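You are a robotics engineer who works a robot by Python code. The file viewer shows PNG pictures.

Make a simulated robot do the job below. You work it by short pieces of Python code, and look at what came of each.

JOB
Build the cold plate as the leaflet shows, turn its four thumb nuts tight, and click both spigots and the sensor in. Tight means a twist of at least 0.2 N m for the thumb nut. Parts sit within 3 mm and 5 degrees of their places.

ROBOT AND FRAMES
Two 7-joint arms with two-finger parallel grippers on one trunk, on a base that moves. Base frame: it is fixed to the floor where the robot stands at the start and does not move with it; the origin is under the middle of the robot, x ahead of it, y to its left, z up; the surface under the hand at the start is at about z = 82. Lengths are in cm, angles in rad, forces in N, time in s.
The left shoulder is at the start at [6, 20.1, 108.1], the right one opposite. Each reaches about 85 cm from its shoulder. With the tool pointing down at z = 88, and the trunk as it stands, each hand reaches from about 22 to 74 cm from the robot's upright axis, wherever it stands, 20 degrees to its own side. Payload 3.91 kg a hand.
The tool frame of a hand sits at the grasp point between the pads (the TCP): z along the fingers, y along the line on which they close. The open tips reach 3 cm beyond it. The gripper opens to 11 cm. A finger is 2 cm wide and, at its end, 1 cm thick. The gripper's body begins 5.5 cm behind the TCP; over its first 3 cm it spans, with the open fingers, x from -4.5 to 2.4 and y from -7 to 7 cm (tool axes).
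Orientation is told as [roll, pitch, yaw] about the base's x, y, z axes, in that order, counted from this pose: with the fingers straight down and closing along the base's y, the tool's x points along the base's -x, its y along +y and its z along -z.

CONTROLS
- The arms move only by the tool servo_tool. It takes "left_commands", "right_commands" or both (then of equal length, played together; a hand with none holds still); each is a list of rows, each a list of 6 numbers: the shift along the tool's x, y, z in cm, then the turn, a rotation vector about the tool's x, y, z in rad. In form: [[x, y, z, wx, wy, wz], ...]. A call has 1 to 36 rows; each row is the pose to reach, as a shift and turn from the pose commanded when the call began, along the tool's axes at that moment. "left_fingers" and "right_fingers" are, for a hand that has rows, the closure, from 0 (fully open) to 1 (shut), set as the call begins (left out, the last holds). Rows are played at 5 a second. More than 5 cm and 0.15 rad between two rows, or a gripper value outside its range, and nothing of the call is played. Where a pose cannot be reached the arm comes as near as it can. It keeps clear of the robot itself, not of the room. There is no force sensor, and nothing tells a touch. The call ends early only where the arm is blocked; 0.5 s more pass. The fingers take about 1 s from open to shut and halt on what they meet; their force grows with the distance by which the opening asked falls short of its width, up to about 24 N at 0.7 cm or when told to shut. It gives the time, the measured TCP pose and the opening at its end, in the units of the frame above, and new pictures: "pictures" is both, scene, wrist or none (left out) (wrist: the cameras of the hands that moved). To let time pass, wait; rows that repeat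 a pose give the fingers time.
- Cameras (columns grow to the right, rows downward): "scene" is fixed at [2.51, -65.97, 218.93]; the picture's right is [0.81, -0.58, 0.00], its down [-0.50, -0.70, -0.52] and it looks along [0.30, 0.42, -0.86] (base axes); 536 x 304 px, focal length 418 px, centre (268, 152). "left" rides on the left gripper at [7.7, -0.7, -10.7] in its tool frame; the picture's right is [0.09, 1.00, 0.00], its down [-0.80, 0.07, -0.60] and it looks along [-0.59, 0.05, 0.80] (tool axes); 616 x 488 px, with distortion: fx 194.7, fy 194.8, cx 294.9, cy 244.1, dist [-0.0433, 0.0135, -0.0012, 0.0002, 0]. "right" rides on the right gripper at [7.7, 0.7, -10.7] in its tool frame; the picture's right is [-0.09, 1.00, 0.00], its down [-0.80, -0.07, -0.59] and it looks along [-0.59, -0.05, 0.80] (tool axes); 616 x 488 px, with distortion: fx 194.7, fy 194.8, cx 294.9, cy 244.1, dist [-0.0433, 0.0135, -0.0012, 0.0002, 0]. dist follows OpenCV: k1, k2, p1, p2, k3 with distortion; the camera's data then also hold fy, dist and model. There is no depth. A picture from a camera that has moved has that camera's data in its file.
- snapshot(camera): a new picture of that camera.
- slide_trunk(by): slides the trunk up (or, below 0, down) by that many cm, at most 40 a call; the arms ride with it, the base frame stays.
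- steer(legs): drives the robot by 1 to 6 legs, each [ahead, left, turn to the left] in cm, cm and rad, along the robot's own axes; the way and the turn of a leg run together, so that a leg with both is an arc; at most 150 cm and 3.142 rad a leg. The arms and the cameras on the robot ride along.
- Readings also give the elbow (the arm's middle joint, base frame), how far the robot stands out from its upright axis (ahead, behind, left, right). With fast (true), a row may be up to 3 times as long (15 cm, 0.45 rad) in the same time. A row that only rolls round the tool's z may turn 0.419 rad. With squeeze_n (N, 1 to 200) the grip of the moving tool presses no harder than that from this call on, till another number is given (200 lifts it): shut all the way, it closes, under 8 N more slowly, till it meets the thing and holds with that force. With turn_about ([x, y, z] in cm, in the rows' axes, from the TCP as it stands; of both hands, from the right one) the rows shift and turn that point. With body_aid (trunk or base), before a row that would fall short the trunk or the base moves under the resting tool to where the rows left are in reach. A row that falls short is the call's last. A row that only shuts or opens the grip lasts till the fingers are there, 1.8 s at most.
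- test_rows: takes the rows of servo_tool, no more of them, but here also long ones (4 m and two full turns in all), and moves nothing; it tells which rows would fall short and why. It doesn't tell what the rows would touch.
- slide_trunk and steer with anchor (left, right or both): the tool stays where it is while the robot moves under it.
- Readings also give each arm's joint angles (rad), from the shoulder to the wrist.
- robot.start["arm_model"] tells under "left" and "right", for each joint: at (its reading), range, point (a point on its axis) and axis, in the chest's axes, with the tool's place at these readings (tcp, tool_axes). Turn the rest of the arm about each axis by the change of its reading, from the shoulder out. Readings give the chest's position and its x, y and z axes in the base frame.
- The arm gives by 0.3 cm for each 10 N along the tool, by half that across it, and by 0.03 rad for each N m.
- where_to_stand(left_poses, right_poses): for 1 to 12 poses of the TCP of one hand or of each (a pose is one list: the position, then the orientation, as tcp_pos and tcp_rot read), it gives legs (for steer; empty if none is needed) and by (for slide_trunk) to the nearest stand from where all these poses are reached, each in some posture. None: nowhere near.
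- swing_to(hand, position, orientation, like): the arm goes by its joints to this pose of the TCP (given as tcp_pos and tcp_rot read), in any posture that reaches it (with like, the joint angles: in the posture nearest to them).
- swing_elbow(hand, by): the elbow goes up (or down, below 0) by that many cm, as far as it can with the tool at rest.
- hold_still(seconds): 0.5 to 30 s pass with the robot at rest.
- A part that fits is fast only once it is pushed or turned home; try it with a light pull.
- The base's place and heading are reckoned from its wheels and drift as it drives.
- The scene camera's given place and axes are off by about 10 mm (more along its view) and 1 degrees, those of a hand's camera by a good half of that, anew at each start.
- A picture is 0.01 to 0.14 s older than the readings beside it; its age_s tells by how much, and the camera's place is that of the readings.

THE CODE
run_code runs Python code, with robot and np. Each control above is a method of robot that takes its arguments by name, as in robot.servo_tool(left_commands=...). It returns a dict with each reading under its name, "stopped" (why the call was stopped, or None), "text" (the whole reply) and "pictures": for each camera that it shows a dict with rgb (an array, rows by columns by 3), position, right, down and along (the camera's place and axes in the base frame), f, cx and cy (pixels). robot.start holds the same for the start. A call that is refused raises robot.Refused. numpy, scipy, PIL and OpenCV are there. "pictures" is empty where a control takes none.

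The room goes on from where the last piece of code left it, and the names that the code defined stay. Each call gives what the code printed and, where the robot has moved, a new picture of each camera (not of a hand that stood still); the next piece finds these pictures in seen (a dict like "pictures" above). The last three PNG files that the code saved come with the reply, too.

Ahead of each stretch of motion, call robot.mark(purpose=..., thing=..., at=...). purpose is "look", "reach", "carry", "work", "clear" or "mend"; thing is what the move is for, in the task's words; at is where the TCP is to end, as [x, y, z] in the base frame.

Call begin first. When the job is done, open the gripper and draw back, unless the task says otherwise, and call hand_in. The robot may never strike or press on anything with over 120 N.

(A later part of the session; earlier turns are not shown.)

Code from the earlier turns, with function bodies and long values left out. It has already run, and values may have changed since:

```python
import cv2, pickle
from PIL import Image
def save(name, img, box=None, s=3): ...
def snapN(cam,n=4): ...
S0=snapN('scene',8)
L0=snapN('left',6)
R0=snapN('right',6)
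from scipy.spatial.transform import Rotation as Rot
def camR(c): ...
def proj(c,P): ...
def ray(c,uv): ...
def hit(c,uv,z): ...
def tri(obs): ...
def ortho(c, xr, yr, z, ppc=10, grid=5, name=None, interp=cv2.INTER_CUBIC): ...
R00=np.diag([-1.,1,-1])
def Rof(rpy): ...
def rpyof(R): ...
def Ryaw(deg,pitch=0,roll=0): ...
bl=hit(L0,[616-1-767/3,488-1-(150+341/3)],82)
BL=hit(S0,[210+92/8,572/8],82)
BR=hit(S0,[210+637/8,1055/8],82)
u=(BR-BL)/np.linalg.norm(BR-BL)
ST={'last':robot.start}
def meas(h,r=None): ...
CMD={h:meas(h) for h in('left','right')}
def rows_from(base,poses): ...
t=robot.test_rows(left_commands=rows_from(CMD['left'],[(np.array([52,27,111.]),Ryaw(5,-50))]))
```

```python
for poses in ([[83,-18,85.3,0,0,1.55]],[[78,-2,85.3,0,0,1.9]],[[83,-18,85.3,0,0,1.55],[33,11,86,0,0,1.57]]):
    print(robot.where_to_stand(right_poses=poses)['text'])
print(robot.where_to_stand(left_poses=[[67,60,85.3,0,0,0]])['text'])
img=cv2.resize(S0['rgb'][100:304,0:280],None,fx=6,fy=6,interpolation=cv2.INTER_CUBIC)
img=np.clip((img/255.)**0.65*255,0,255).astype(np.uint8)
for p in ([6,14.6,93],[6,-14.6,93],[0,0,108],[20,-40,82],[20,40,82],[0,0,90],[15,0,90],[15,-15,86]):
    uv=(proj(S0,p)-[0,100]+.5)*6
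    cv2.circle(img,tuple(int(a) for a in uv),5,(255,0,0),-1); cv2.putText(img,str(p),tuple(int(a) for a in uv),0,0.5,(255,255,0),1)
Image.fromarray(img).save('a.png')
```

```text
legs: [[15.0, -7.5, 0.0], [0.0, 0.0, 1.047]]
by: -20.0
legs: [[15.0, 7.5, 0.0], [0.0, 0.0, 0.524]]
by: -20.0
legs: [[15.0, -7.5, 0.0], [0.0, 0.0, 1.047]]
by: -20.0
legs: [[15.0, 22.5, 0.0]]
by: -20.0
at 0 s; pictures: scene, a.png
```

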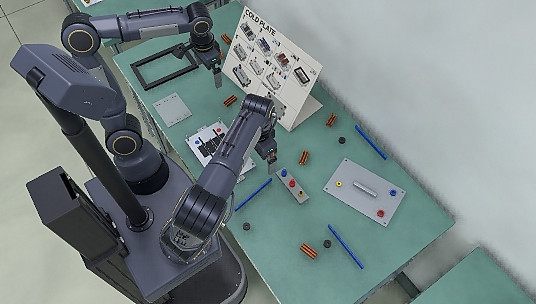

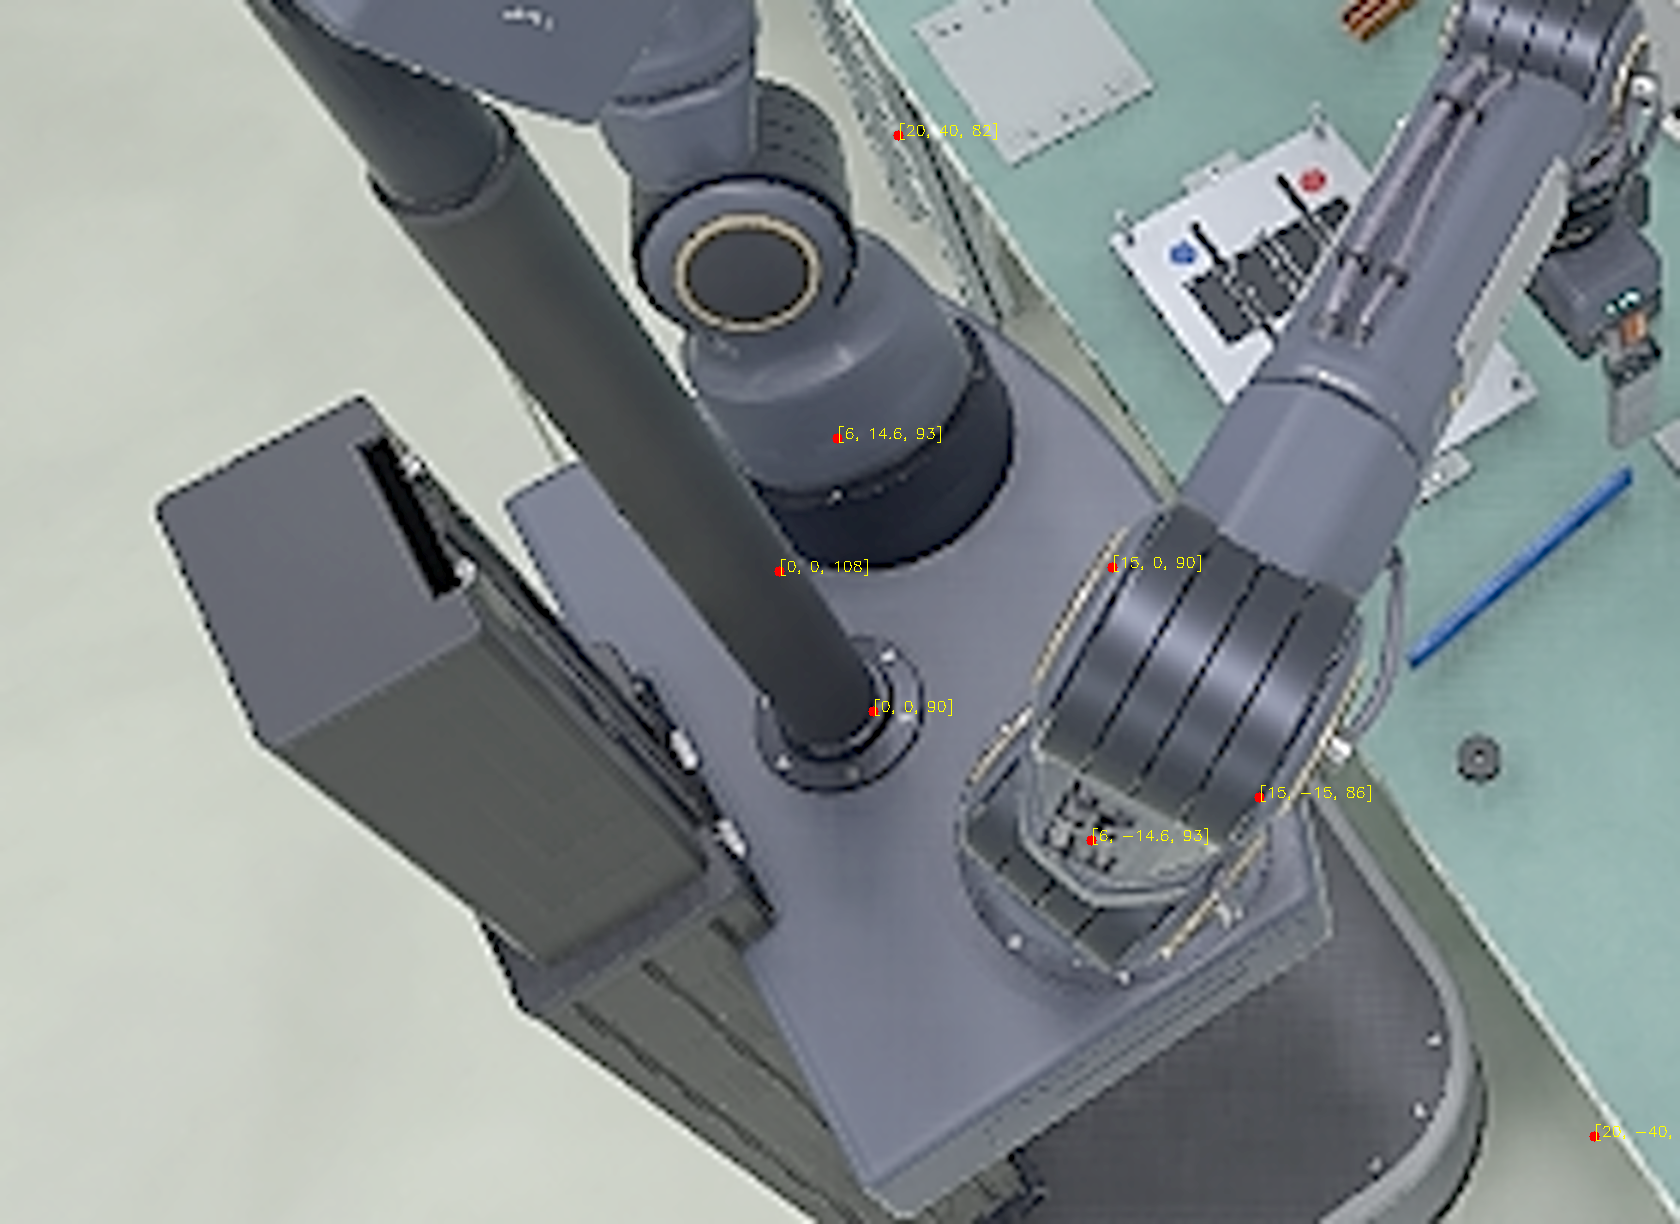

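```python
from scipy.spatial.transform import Slerp
LOG=[]   # pictures with hand poses
def keep(tag,c,h):
    p,R=meas(h) if h in('left','right') else (None,None)
    e=dict(c); e.update(tag=tag,hand=h,tcp=p,R=R,gap=ST['last'].get(h+'_finger_gap'),base=ST['last']['robot x, y, heading']); LOG.append(e); return e
S0=keep('start',S0,'scene');L0=keep('start',L0,'left');R0=keep('start',R0,'right')
def path(start,wps,v=4.0,w=0.13,n=None,blend=True,vend=None):
    """poses along start->wps, eased, corners rounded a little"""
    ps=[start[0]]+[np.array(p,float) for p,R in wps]; Rs=Rot.from_matrix([start[1]]+[R for p,R in wps])
    vs=v if np.ndim(v) else [v]*len(wps)
    d=[max(np.linalg.norm(ps[i+1]-ps[i])/vs[i],(Rs[i+1]*Rs[i].inv()).magnitude()/w,1e-3) for i in range(len(wps))]
    s=np.r_[0,np.cumsum(d)]; T=s[-1]
    N=n or int(np.ceil(T+min(1.5,T*0.6)))
    N=max(N,1)
    if N>=4:
        wt=np.ones(N); wt[0]=wt[-1]=0.45
        if N>=8: wt[1]=wt[-2]=0.85; wt[0]=wt[-1]=0.4
        t=np.cumsum(wt)/wt.sum()*T
    else: t=np.arange(1,N+1)/N*T
    t=np.clip(t,0,T); sl=Slerp(s,Rs); ps=np.array(ps)
    P=np.stack([np.interp(t,s,ps[:,k]) for k in range(3)],1); RR=sl(t).as_matrix()
    return [(P[i],RR[i]) for i in range(N)]
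def show(r,hs=('left','right')):
    for h in hs:
        p,R=meas(h,r); e=p-CMD[h][0]; er=Rot.from_matrix(R@CMD[h][1].T).as_rotvec()
        print(h,'pos',p,'rpy°',np.round(np.degrees(r[h+'_tcp_rot']),1),'gap',r[h+'_finger_gap'],'err',np.round(e,2),np.round(er,3),'q',np.round(r[h+'_joint angles'],2))
    print('t',r['clock'],'chest',r['chest position'],'stopped',r['stopped'])
def play(poses,fingers={},quiet=False,**kw):
    n=max(len(v) for v in poses.values())
    poses={h:list(v)+[v[-1]]*(n-len(v)) for h,v in poses.items()}
    i=0
    while i<n:
        m=n-i if n-i<=36 else min(36,int(np.ceil((n-i)/2)))
        a=dict(kw)
        for h,v in poses.items():
            a[h+'_commands']=rows_from(CMD[h],v[i:i+m])
            if h in fingers and fingers[h] is not None: a[h+'_fingers']=float(fingers[h])
        r=robot.servo_tool(**a); ST['last']=r
        if r['stopped']:
            print('STOPPED',r['text'])
            for h in poses: CMD[h]=meas(h)
            return r
        for h,v in poses.items(): CMD[h]=v[i+m-1]
        i+=m
    if not quiet: show(r,list(poses))
    return r
def go(h,wps,f=None,v=4.0,w=0.13,n=None,**kw):
    return play({h:path(CMD[h],wps,v,w,n)},{h:f},**kw)
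def gapf(g): return float(np.clip(1-g/11.0,0,1))
def look(h,tag,n=4):
    return keep(tag,snapN(h,n),h)
def flip(c): return c['rgb'][::-1,::-1].copy()
robot.mark(purpose='look',thing='leaflet',at=[64.5,26,110])
r=go('left',[([64.5,26,110],Ryaw(2,-24.5))])
print(r['text'])
L1=look('left','leaflet',8)
save('a.png',flip(L1),(60,190,600,488),s=3.4)
```

```text
left pos [ 64.45  26.13 110.16] rpy° [ -0.1 -24.5   1.9] gap 10.99 err [-0.05  0.13  0.16] [-0.002  0.001 -0.002] q [-0.08  0.6  -0.06  1.18 -0.38  0.96  0.15]
t 2.8 chest [0.32, 0.01, 108.15] stopped None
clock: 2.8
left_tcp_pos: [64.45, 26.13, 110.16]
left_tcp_rot: [-0.002, -0.427, 0.034]
left_finger_gap: 10.99
left_joint angles: [-0.075, 0.604, -0.065, 1.175, -0.379, 0.958, 0.147]
left_elbow: [24.89, 28.19, 134.77]
right_tcp_pos: [35.32, -13.24, 114.9]
right_tcp_rot: [-0.001, 0.002, 0.0]
right_finger_gap: 11.0
right_joint angles: [-0.304, 0.11, 0.211, 1.796, -0.33, 1.426, 0.595]
right_elbow: [9.81, -30.68, 139.66]
left joints allow a turn about the tool's z of: [3.316, -3.491]
trunk travel left (down, up): [-52.5, 6.5]
robot x, y, heading: [0.12, -0.29, -0.0]
stands out: [66.7, 28.7, 34.6, 37.9]
chest position: [0.32, 0.01, 108.15]
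chest axes: [[1.0, 0.0, -0.0018], [0.0, 1.0, -0.0002], [0.0018, 0.0002, 1.0]]
at 3 s; pictures: scene, left, a.png
```

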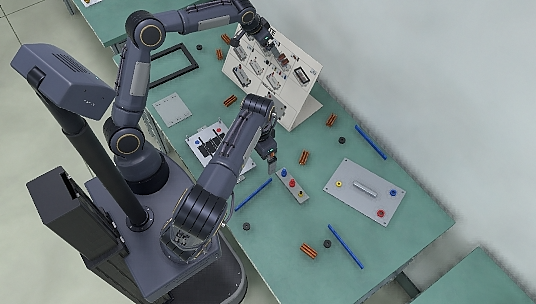

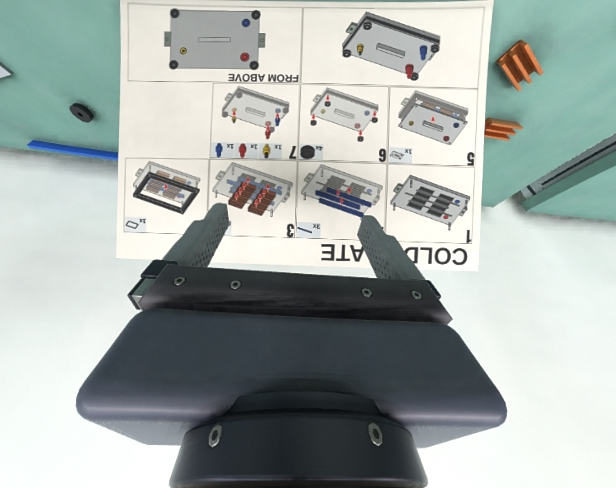

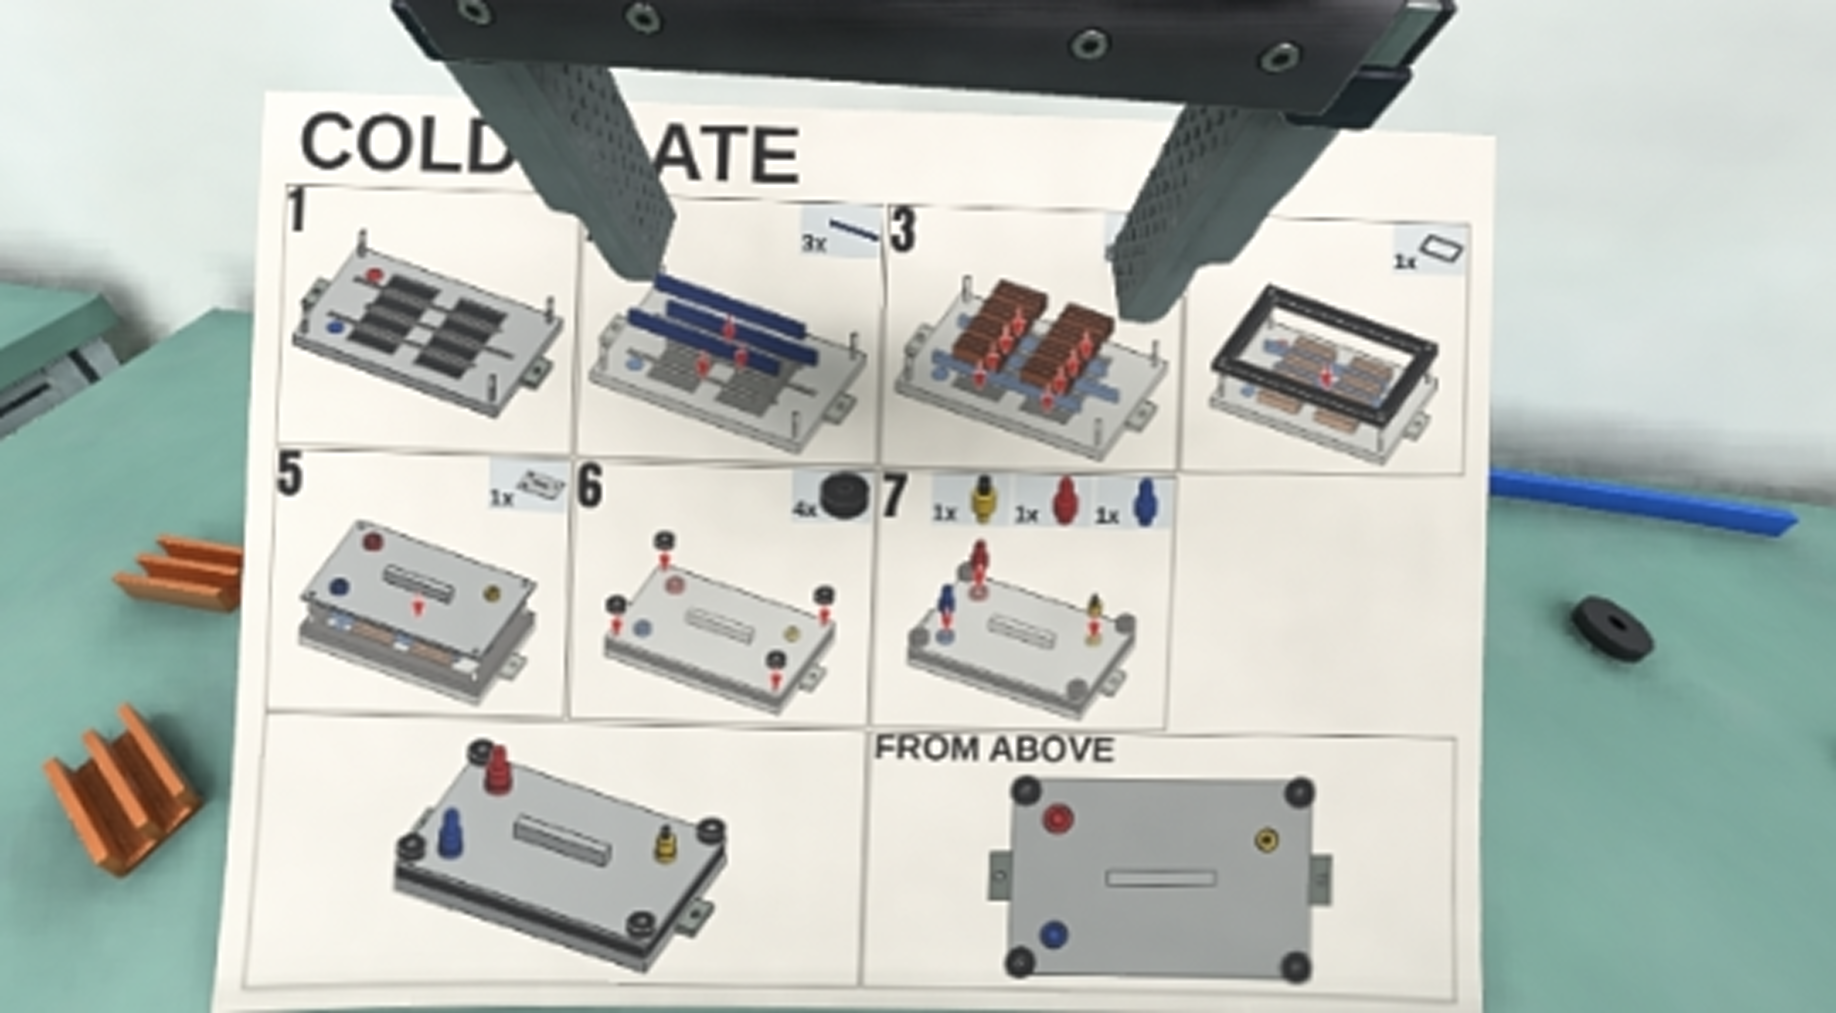

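```python
F=flip(L1)
save('a.png',F,(135,240,325,328),s=10)
save('b.png',F,(315,240,500,332),s=10)
save('c.png',F,(135,320,410,408),s=7)
```

```text
at 3 s; pictures: a.png, b.png, c.png
```

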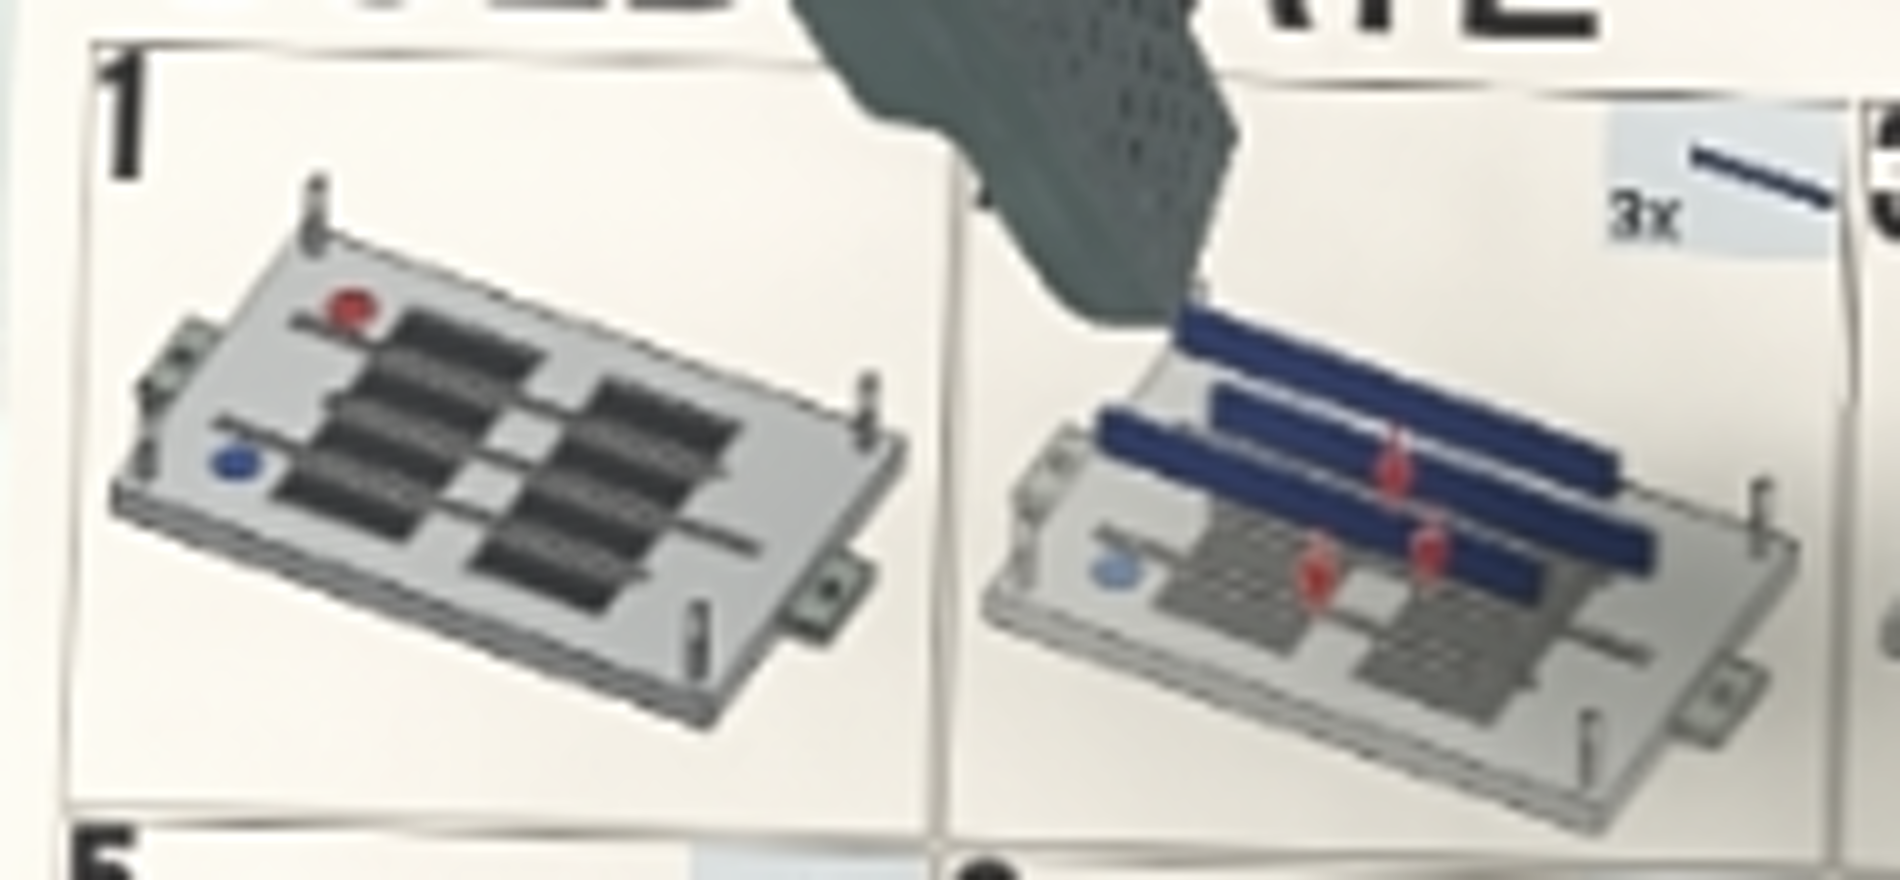

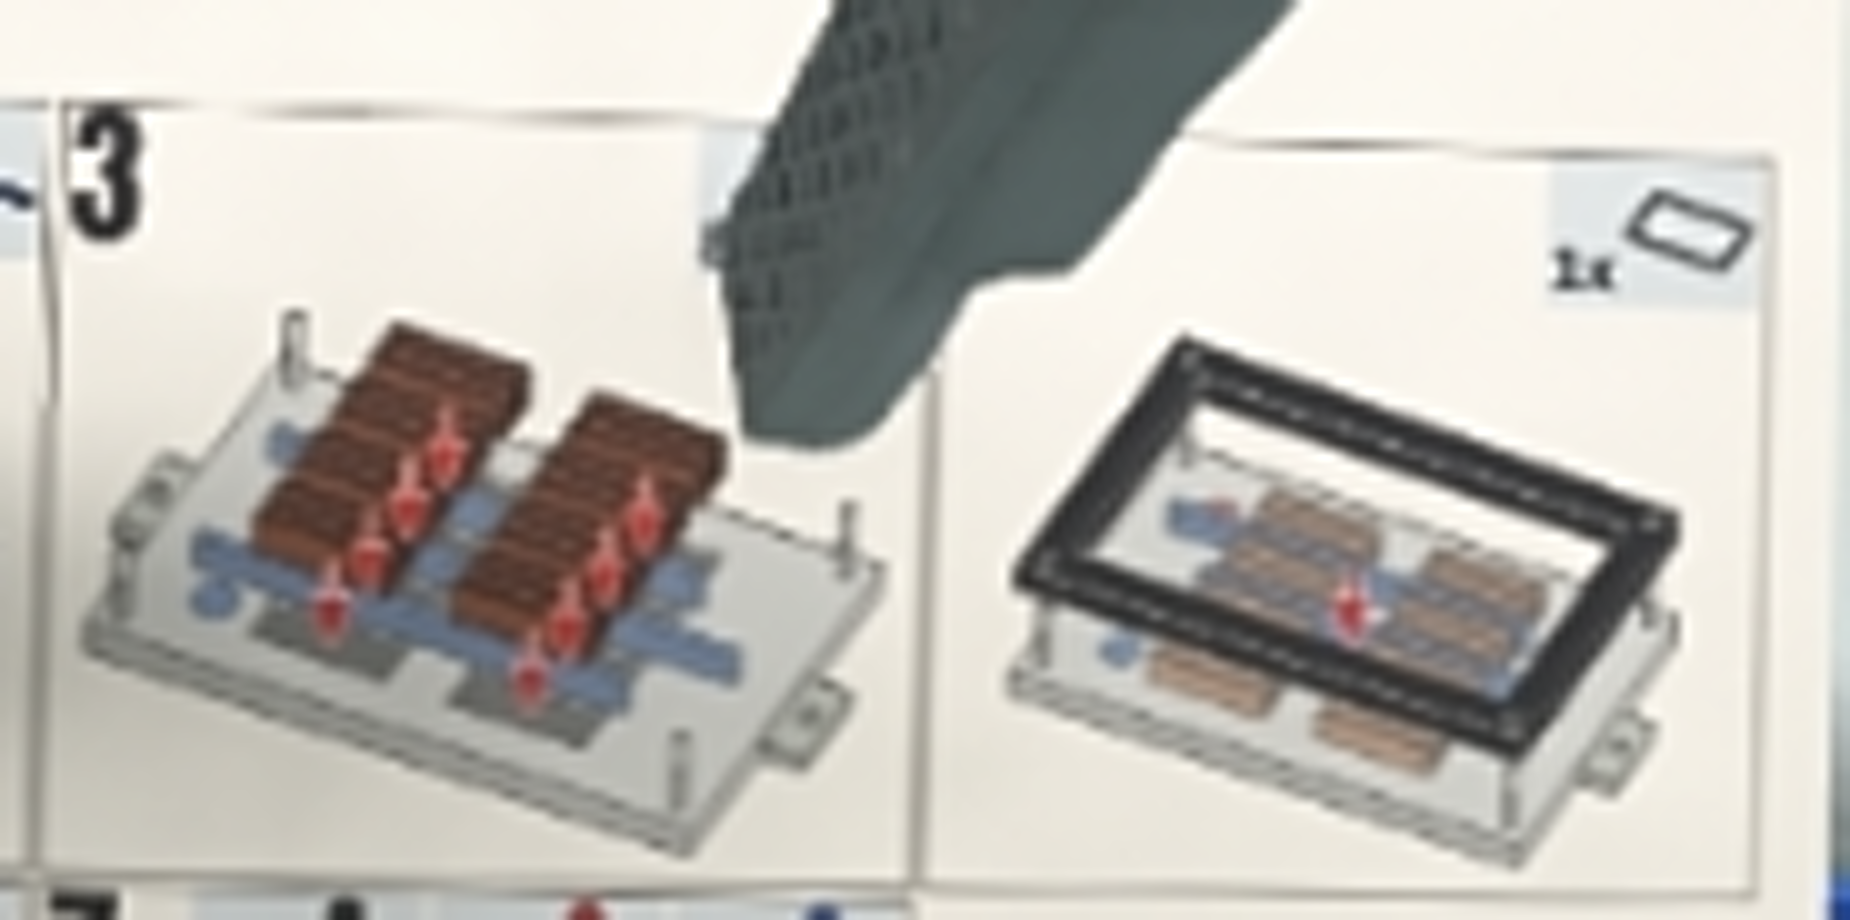

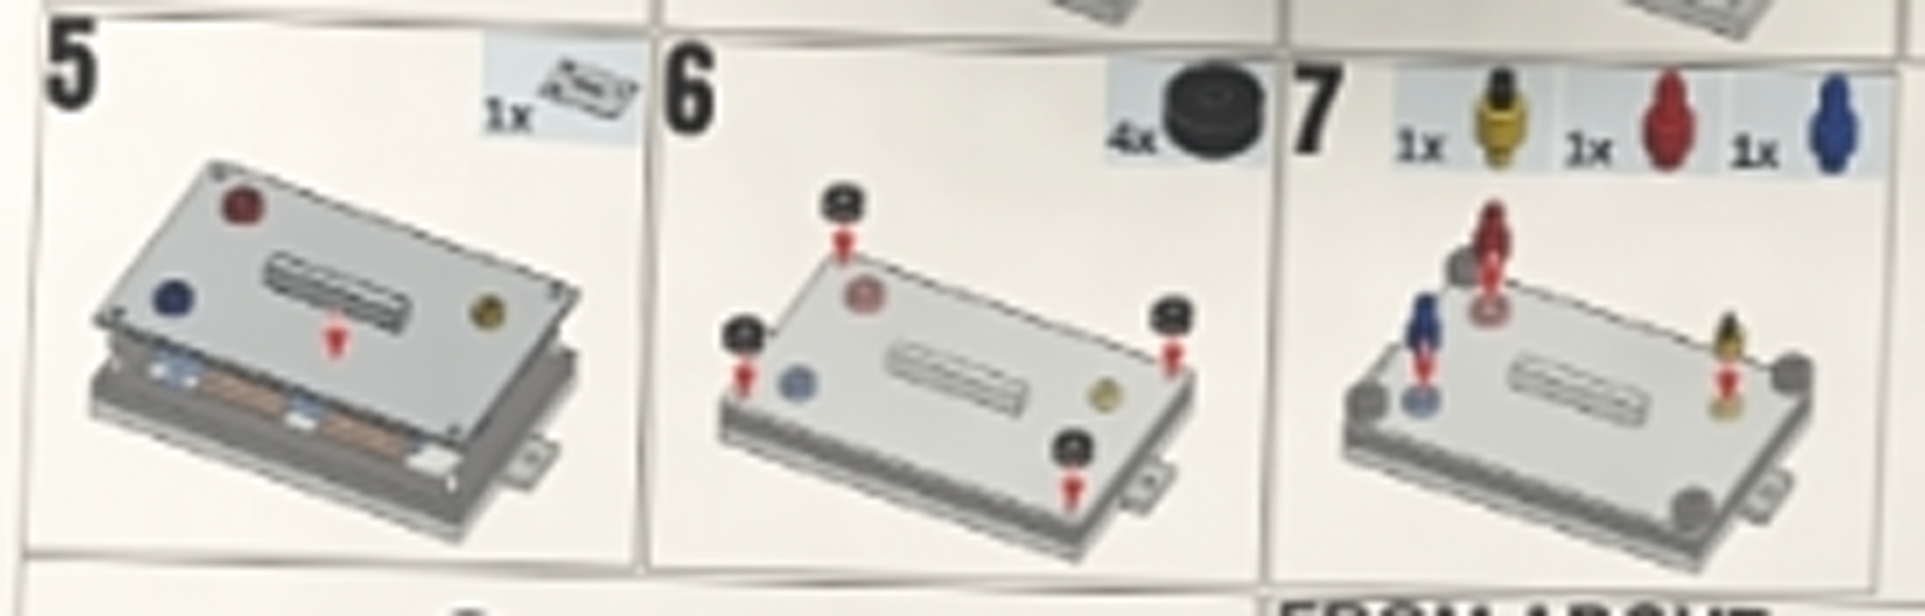

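```python
from scipy.optimize import least_squares
AM=robot.start['arm_model']
def fk_chest(h,q,pts=False):
    m=AM[h]; R=np.eye(3); t=np.zeros(3); out=[]
    for i in range(7):
        a=np.array(m['axis'][i]); a=a/np.linalg.norm(a); p=np.array(m['point'][i])
        out.append(R@p+t)
        Ri=Rot.from_rotvec(a*(q[i]-m['at'][i])).as_matrix()
        t=t+R@(p-Ri@p); R=R@Ri
    T=R@np.array(m['tcp'])+t; RT=R@np.array(m['tool_axes']).T
    return (T,RT,np.array(out)) if pts else (T,RT)
def chest(r=None):
    r=r or ST['last']; return np.array(r['chest position'],float),np.array(r['chest axes'],float).T
def fk(h,q,ch=None,pts=False):
    c,Rc=ch or chest(); o=fk_chest(h,q,True)
    return (c+Rc@o[0],Rc@o[1],o[2]@Rc.T+c) if pts else (c+Rc@o[0],Rc@o[1])
def ik(h,p,R,q0=None,ch=None,marg=0.05):
    q0=np.array(q0 if q0 is not None else ST['last'][h+'_joint angles'],float); rg=np.array(AM[h]['range'])
    lo,hi=rg[:,0]+marg,rg[:,1]-marg
    def f(q):
        a,b=fk(h,q,ch); return np.r_[a-p,20*Rot.from_matrix(b@R.T).as_rotvec(),0.03*(q-q0)]
    s=least_squares(f,np.clip(q0,lo+1e-3,hi-1e-3),bounds=(lo,hi))
    return s.x,np.linalg.norm(s.fun[:6])
print(fk('left',ST['last']['left_joint angles'])[0],meas('left')[0])
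for dz in (6,0,-3):
  ch=(np.array([0.3,0,108.1+dz]),np.eye(3))
  for name,p,yaw in (('baffle3',[83,-18,85.3],90),('fin',[78,-2,85.3],25),('nut',[75,-11,85.3],0)):
    out=[]
    for tilt in (0,10,20,30,40,50):
        az=np.radians(25 if name=='fin' else 0)
        Rt=Rot.from_rotvec(np.radians(-tilt)*np.array([-np.sin(az),np.cos(az),0])).as_matrix()
        tip=np.array(p)-[0,0,3]; R=Rt@Ryaw(yaw)
        out.append(round(ik('right',tip-3*R[:,2],R,ch=ch)[1],1))
    print(dz,name,out)
# trunk plate corners from the scene picture
def uv6(x,y): return np.array([x/6-.5,y/6+100-.5])
def f(v):
    x,z,w,y0=v
    return np.r_[proj(S0,[x,y0+w,z])-uv6(505,500),proj(S0,[x,y0-w,z])-uv6(872,1178)]
for y0 in(0,1,-1):
    s=least_squares(lambda v:f(np.r_[v,y0]),[-10,85,20]); print(y0,s.x,s.fun)
    z=s.x[1]
    print([np.round(hit(S0,uv6(*u),z),1) for u in ((1310,890),(1305,790),(1170,505),(1000,330),(870,235))])
```

```text
[ 64.3392575   26.0284148  110.20844204] [ 64.45  26.13 110.16]
6 baffle3 [np.float64(8.8), np.float64(6.1), np.float64(3.4), np.float64(0.9), np.float64(0.0), np.float64(0.0)]
6 fin [np.float64(6.8), np.float64(4.1), np.float64(1.5), np.float64(0.0), np.float64(0.0), np.float64(0.0)]
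6 nut [np.float64(3.5), np.float64(0.7), np.float64(0.0), np.float64(0.0), np.float64(0.0), np.float64(0.0)]
0 baffle3 [np.float64(8.4), np.float64(5.7), np.float64(2.9), np.float64(0.3), np.float64(0.0), np.float64(0.0)]
0 fin [np.float64(6.5), np.float64(3.7), np.float64(1.0), np.float64(0.0), np.float64(0.0), np.float64(0.0)]
0 nut [np.float64(3.2), np.float64(0.4), np.float64(0.0), np.float64(0.0), np.float64(0.0), np.float64(0.0)]
-3 baffle3 [np.float64(8.4), np.float64(5.6), np.float64(2.8), np.float64(0.2), np.float64(0.0), np.float64(0.0)]
-3 fin [np.float64(6.4), np.float64(3.6), np.float64(0.9), np.float64(0.0), np.float64(0.0), np.float64(0.0)]
-3 nut [np.float64(3.1), np.float64(0.3), np.float64(0.0), np.float64(0.0), np.float64(0.0), np.float64(0.0)]
0 [-11.14932191  91.71491836  22.82517225] [-0.19730909  0.10763692  0.17074856 -0.09314751]
[array([ 14. , -23. ,  91.7]), array([ 16.7, -18.2,  91.7]), array([19.4,  0.6, 91.7]), array([17.1, 16.4, 91.7]), array([13.9, 26.9, 91.7])]
1 [-11.35637545  89.78654059  23.17116546] [-0.1973091   0.10763692  0.17074856 -0.0931475 ]
[array([ 14.2, -22.4,  89.8]), array([ 16.9, -17.5,  89.8]), array([19.7,  1.6, 89.8]), array([17.4, 17.7, 89.8]), array([14.1, 28.3, 89.8])]
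-1 [-10.94226838  93.64329613  22.47917903] [-0.1973091   0.10763693  0.17074855 -0.0931475 ]
[array([ 13.8, -23.7,  93.6]), array([ 16.5, -19. ,  93.6]), array([19.2, -0.4, 93.6]), array([16.9, 15.2, 93.6]), array([13.8, 25.5, 93.6])]
at 3 s; pictures: none, as the robot has not moved
```

```python
Rs=Ryaw(0,0,90)  # tool pointing +y ?
print(np.round(Rs,2))
def Rz_x(z,x):
    z=np.array(z,float);z/=np.linalg.norm(z);x=np.array(x,float);x-=z*(x@z);x/=np.linalg.norm(x);return np.stack([x,np.cross(z,x),z],1)
Rs=Rz_x([0,1,0],[0,0,-1])   # camera underneath
for x in (14,5):
  for z in (82,78,74,68):
    poses=[(np.array([30,-30,90.]),Ryaw(0,0,45)),(np.array([25,-33,z]),Rs),(np.array([x,-33,z]),Rs)]+[(np.array([x,y,z],float),Rs) for y in range(-30,3,3)]
    t=robot.test_rows(right_commands=rows_from(CMD['right'],poses))
    print(x,z,t['text'][:330])
```

```text
[[-1.  0.  0.]
 [ 0.  0.  1.]
 [ 0.  1. -0.]]
14 82 right hand would fall short: row 6, 7, 8, 9, 10, 11, 12, 13, 14 (row 6: the arm would meet the robot's body; short by 2.3 cm and 0.0 rad; the last pose is in reach with the trunk moved by 5.0 cm; with body_aid the robot looks for a place from which the rows are in reach)
14 78 every row is in reach
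14 74 every row is in reach
14 68 every row is in reach
5 82 right hand would fall short: row 6, 7, 8, 9, 10, 11, 12, 13, 14 (row 6: the arm would meet the robot's body; short by 2.4 cm and 0.0 rad; the last pose is in reach with the trunk moved by 5.0 cm; with body_aid the robot looks for a place from which the rows are in reach)
5 78 right hand would fall short: row 14 (row 14: the arm would meet the robot's body; short by 0.8 cm and 0.0 rad; the last pose is in reach with the trunk moved by 5.0 cm; with body_aid the robot looks for a place from which the rows are in reach)
5 74 every row is in reach
5 68 every row is in reach
at 3 s; pictures: scene
```

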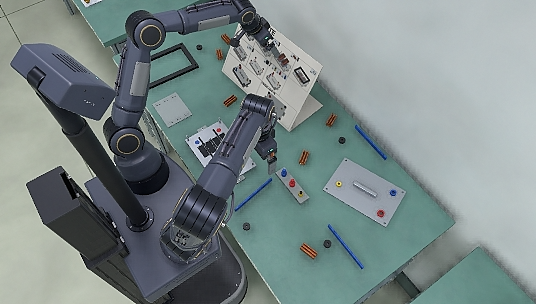

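```python
import re
for x in (22,18,12,6,0,-4):
  out=[]
  for z in (81,80,79,78,77,76,74,72,70):
    ys=list(range(-30,7,3))
    poses=[(np.array([30,-30,90.]),Ryaw(0,0,45)),(np.array([25,-33,z]),Rs),(np.array([x,-33,z]),Rs)]+[(np.array([x,y,z],float),Rs) for y in ys]
    t=robot.test_rows(right_commands=rows_from(CMD['right'],poses))['text']
    m=re.search(r'\(row (\d+): ([^;]*);',t)
    out.append((z,'ok' if not m else (ys[int(m.group(1))-4] if int(m.group(1))>3 else 'pre',m.group(2)[-12:])))
  print(x,out)
```

```text
22 [(81, (-15, "robot's body")), (80, (0, "robot's body")), (79, (3, "robot's body")), (78, 'ok'), (77, 'ok'), (76, 'ok'), (74, 'ok'), (72, 'ok'), (70, 'ok')]
18 [(81, (-15, "robot's body")), (80, (-15, "robot's body")), (79, (-15, "robot's body")), (78, (6, "robot's body")), (77, 'ok'), (76, 'ok'), (74, 'ok'), (72, 'ok'), (70, 'ok')]
12 [(81, (-15, "robot's body")), (80, (-15, "robot's body")), (79, (-15, "robot's body")), (78, (3, "robot's body")), (77, 'ok'), (76, 'ok'), (74, 'ok'), (72, 'ok'), (70, 'ok')]
6 [(81, (-15, "robot's body")), (80, (-15, "robot's body")), (79, (-15, "robot's body")), (78, (0, "robot's body")), (77, (6, "robot's body")), (76, 'ok'), (74, 'ok'), (72, 'ok'), (70, 'ok')]
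0 [(81, (-15, "robot's body")), (80, (-15, "robot's body")), (79, (-15, "robot's body")), (78, (0, "robot's body")), (77, (3, "robot's body")), (76, 'ok'), (74, 'ok'), (72, 'ok'), (70, 'ok')]
-4 [(81, (-15, "robot's body")), (80, (-15, "robot's body")), (79, (-15, "robot's body")), (78, (-9, "robot's body")), (77, (-9, "robot's body")), (76, (-9, "robot's body")), (74, (-9, "robot's body")), (72, (-9, "robot's body")), (70, (-9, "robot's body"))]
at 3 s; pictures: scene
```

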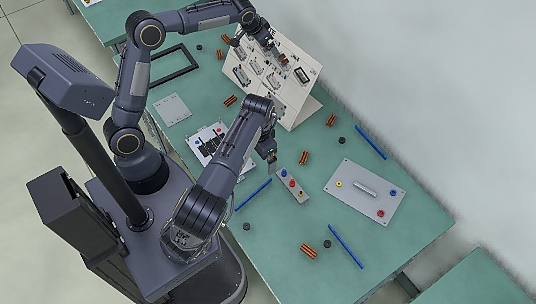

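```python
robot.mark(purpose='reach',thing='first baffle (blue strip)',at=[33.5,-10.2,93])
pr=path(CMD['right'],[([33.5,-10.2,93],Ryaw(8.5))])
pl=path(CMD['left'],[([55,33,108],Ryaw(0,-12)),([48,54,101],Ryaw(0))])
n=max(len(pr),len(pl)); pr=path(CMD['right'],[([33.5,-10.2,93],Ryaw(8.5))],n=n)
print(robot.test_rows(left_commands=rows_from(CMD['left'],pl),right_commands=rows_from(CMD['right'],pr))['text'])
r=play({'left':pl,'right':pr},{'right':gapf(3.5),'left':gapf(8)})
R1=look('right','pre b1'); L2=look('left','park'); S1=look('scene','s1')
save('a.png',flip(R1),(0,170,616,488),s=3)
save('b.png',flip(L2),(0,170,616,488),s=3)
```

```text
every row is in reach
left pos [ 47.92  53.95 100.95] rpy° [-0.3 -0.4 -0.2] gap 7.99 err [-0.08 -0.05 -0.05] [-0.006 -0.007 -0.003] q [ 0.5   0.59 -0.13  1.11 -0.22  1.24 -0.56]
right pos [ 33.48 -10.13  93.1 ] rpy° [0.2 0.  8.7] gap 3.52 err [-0.02  0.07  0.1 ] [0.004 0.001 0.003] q [-0.3   0.49  0.1   2.2  -0.6   0.69  0.76]
t 6.2 chest [0.18, 0.03, 108.05] stopped None
at 6 s; pictures: scene, right, left, a.png, b.png
```

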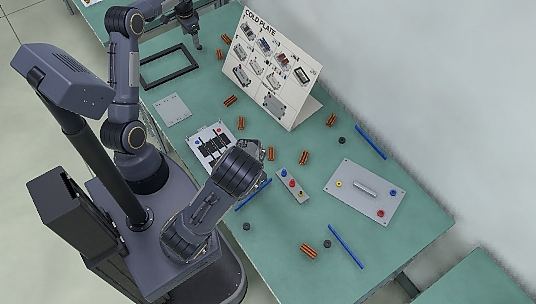

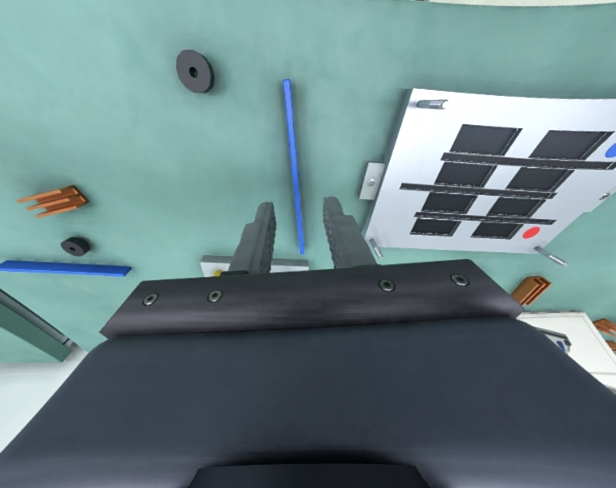

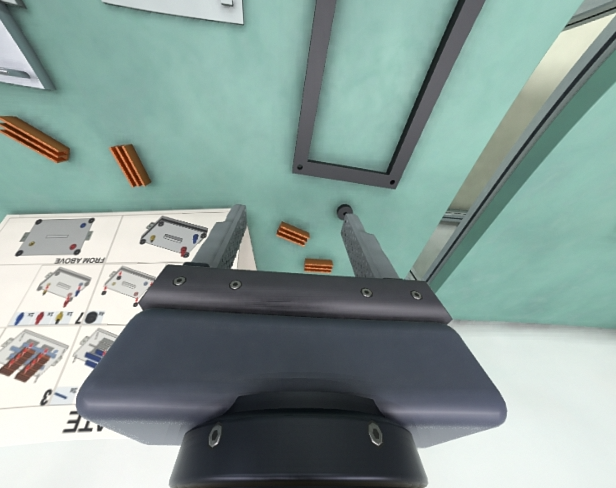

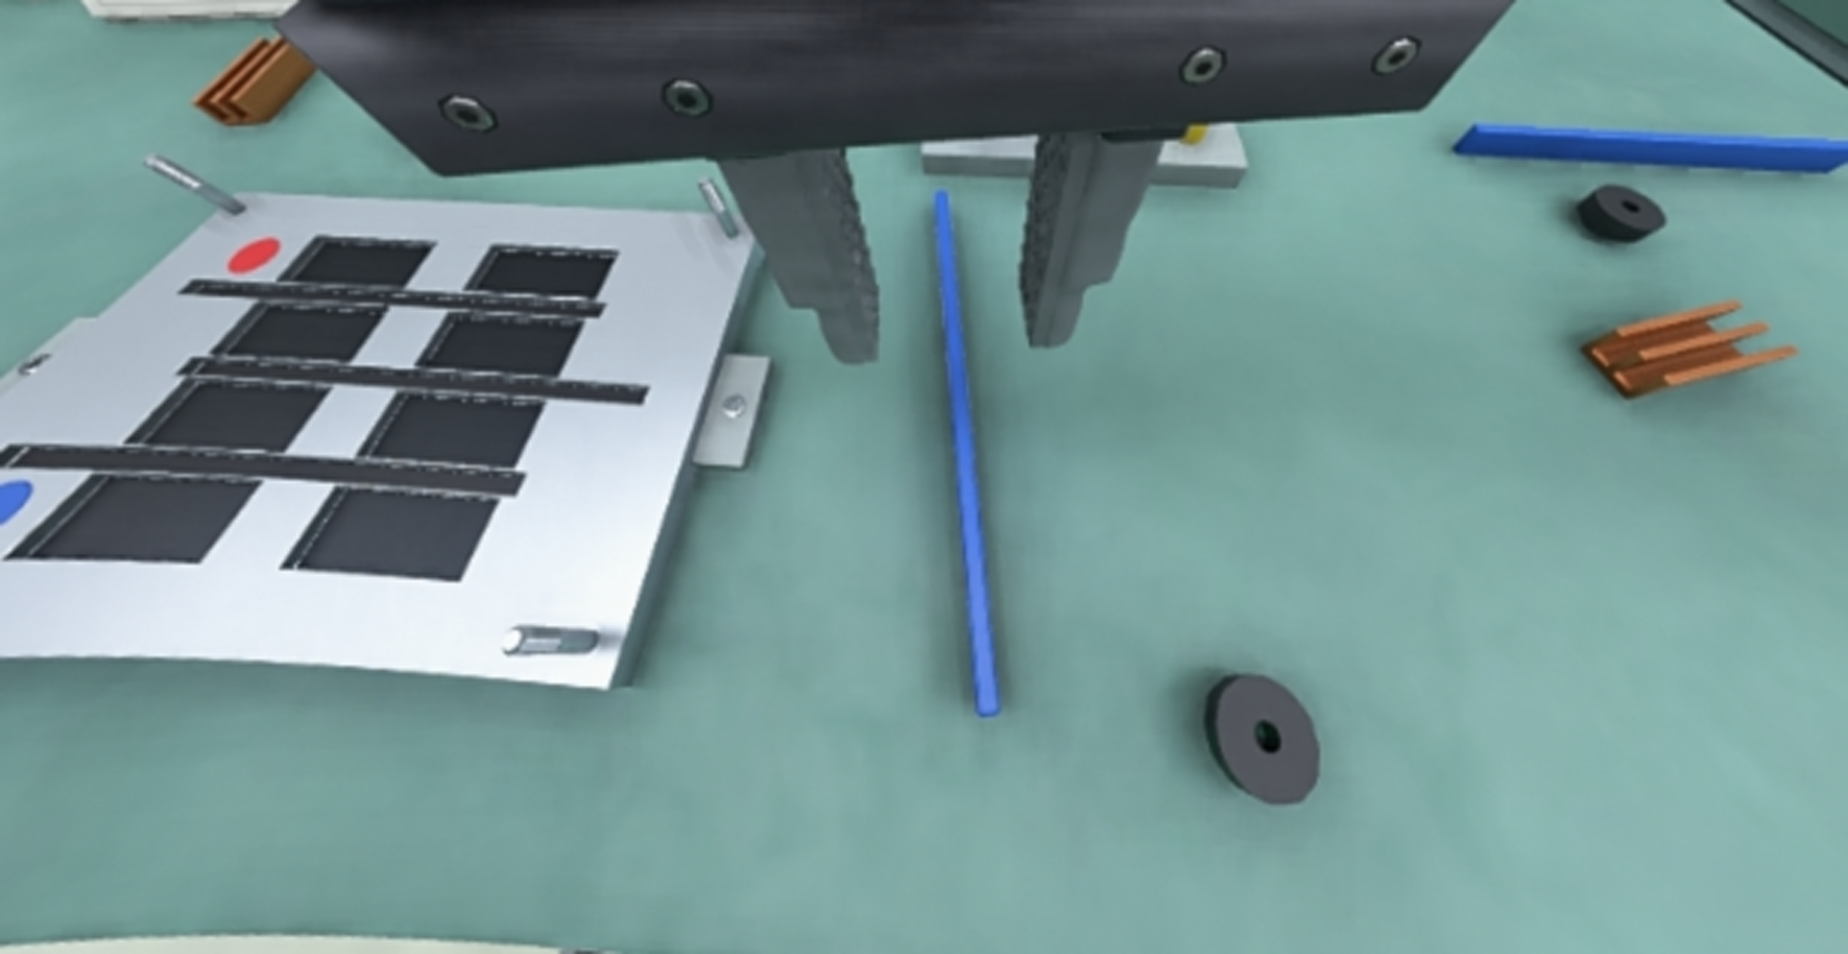

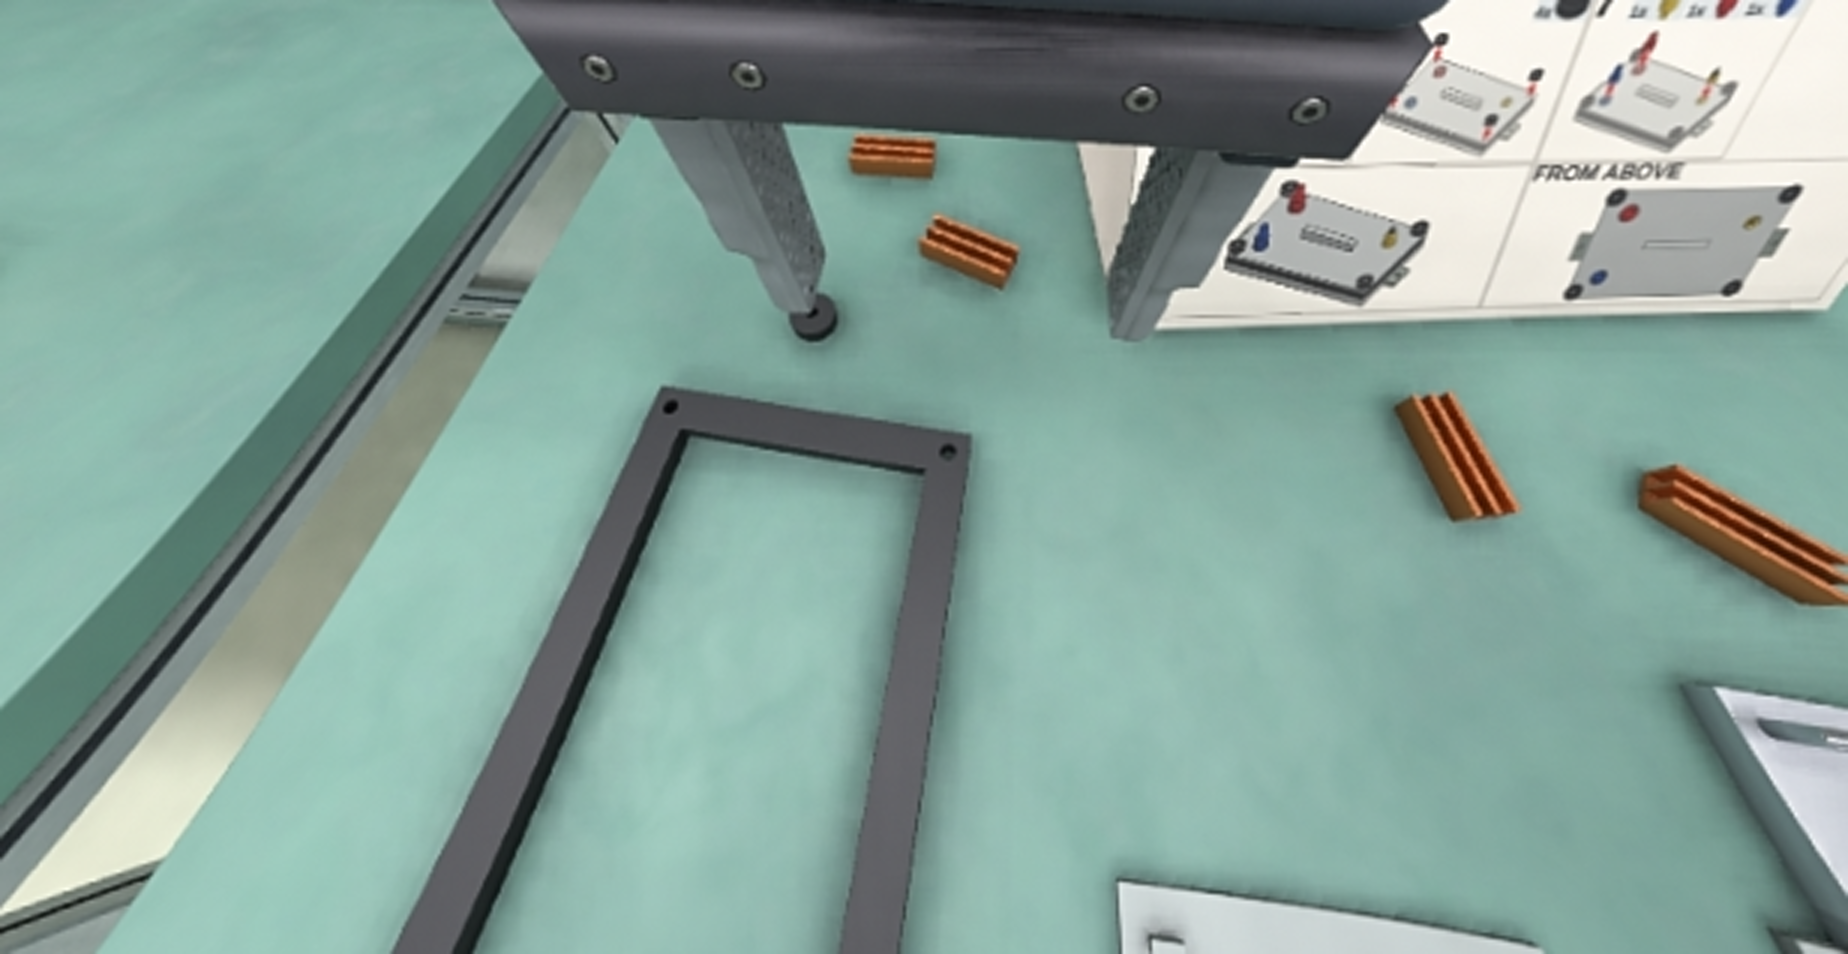

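```python
def nominal(c):
    R=c['R'];p=c['tcp']; return R.T@(c['position']-p), R.T@camR(c)
for c in LOG:
    if c['hand']!='scene':
        t,Rc=nominal(c); print(c['tag'],c['hand'],np.round(t,3),np.round(Rot.from_matrix(Rc).as_rotvec(),4))
NOM={}
for h in('left','right'):
    cs=[c for c in LOG if c['hand']==h]
    NOM[h]=(np.mean([nominal(c)[0] for c in cs],0),Rot.from_matrix([nominal(c)[1] for c in cs]).mean().as_matrix())
def fl(X,Y,x0=0,y0=0,s=3): return np.array([615-(x0+(X+.5)/s-.5),487-(y0+(Y+.5)/s-.5)])
def zoom(c,box,s,name=None,gam=1.0,flipit=True):
    im=flip(c) if flipit else c['rgb']
    x0,y0,x1,y1=box; im=cv2.resize(im[y0:y1,x0:x1],None,fx=s,fy=s,interpolation=cv2.INTER_CUBIC)
    im=np.clip((im/255.)**gam*255,0,255).astype(np.uint8)
    if name: Image.fromarray(im).save(name)
    return im
a=zoom(R1,(230,205,400,300),10,'a.png',0.8)
b=zoom(L2,(205,195,420,295),9,'b.png',0.8)
c=zoom(R0,(160,200,470,305),6,'c.png',0.8)
```

```text
start left [  7.731  -0.717 -10.598] [-0.5141 -0.4739  1.4259]
start right [  7.812   0.609 -10.825] [-0.4828 -0.5262  1.5978]
leaflet left [  7.942  -0.847 -10.588] [-0.5162 -0.4696  1.4265]
pre b1 right [  7.648   0.569 -10.748] [-0.4811 -0.5278  1.5956]
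park left [  7.794  -0.787 -10.58 ] [-0.5166 -0.4681  1.4281]
at 6 s; pictures: a.png, b.png, c.png
```

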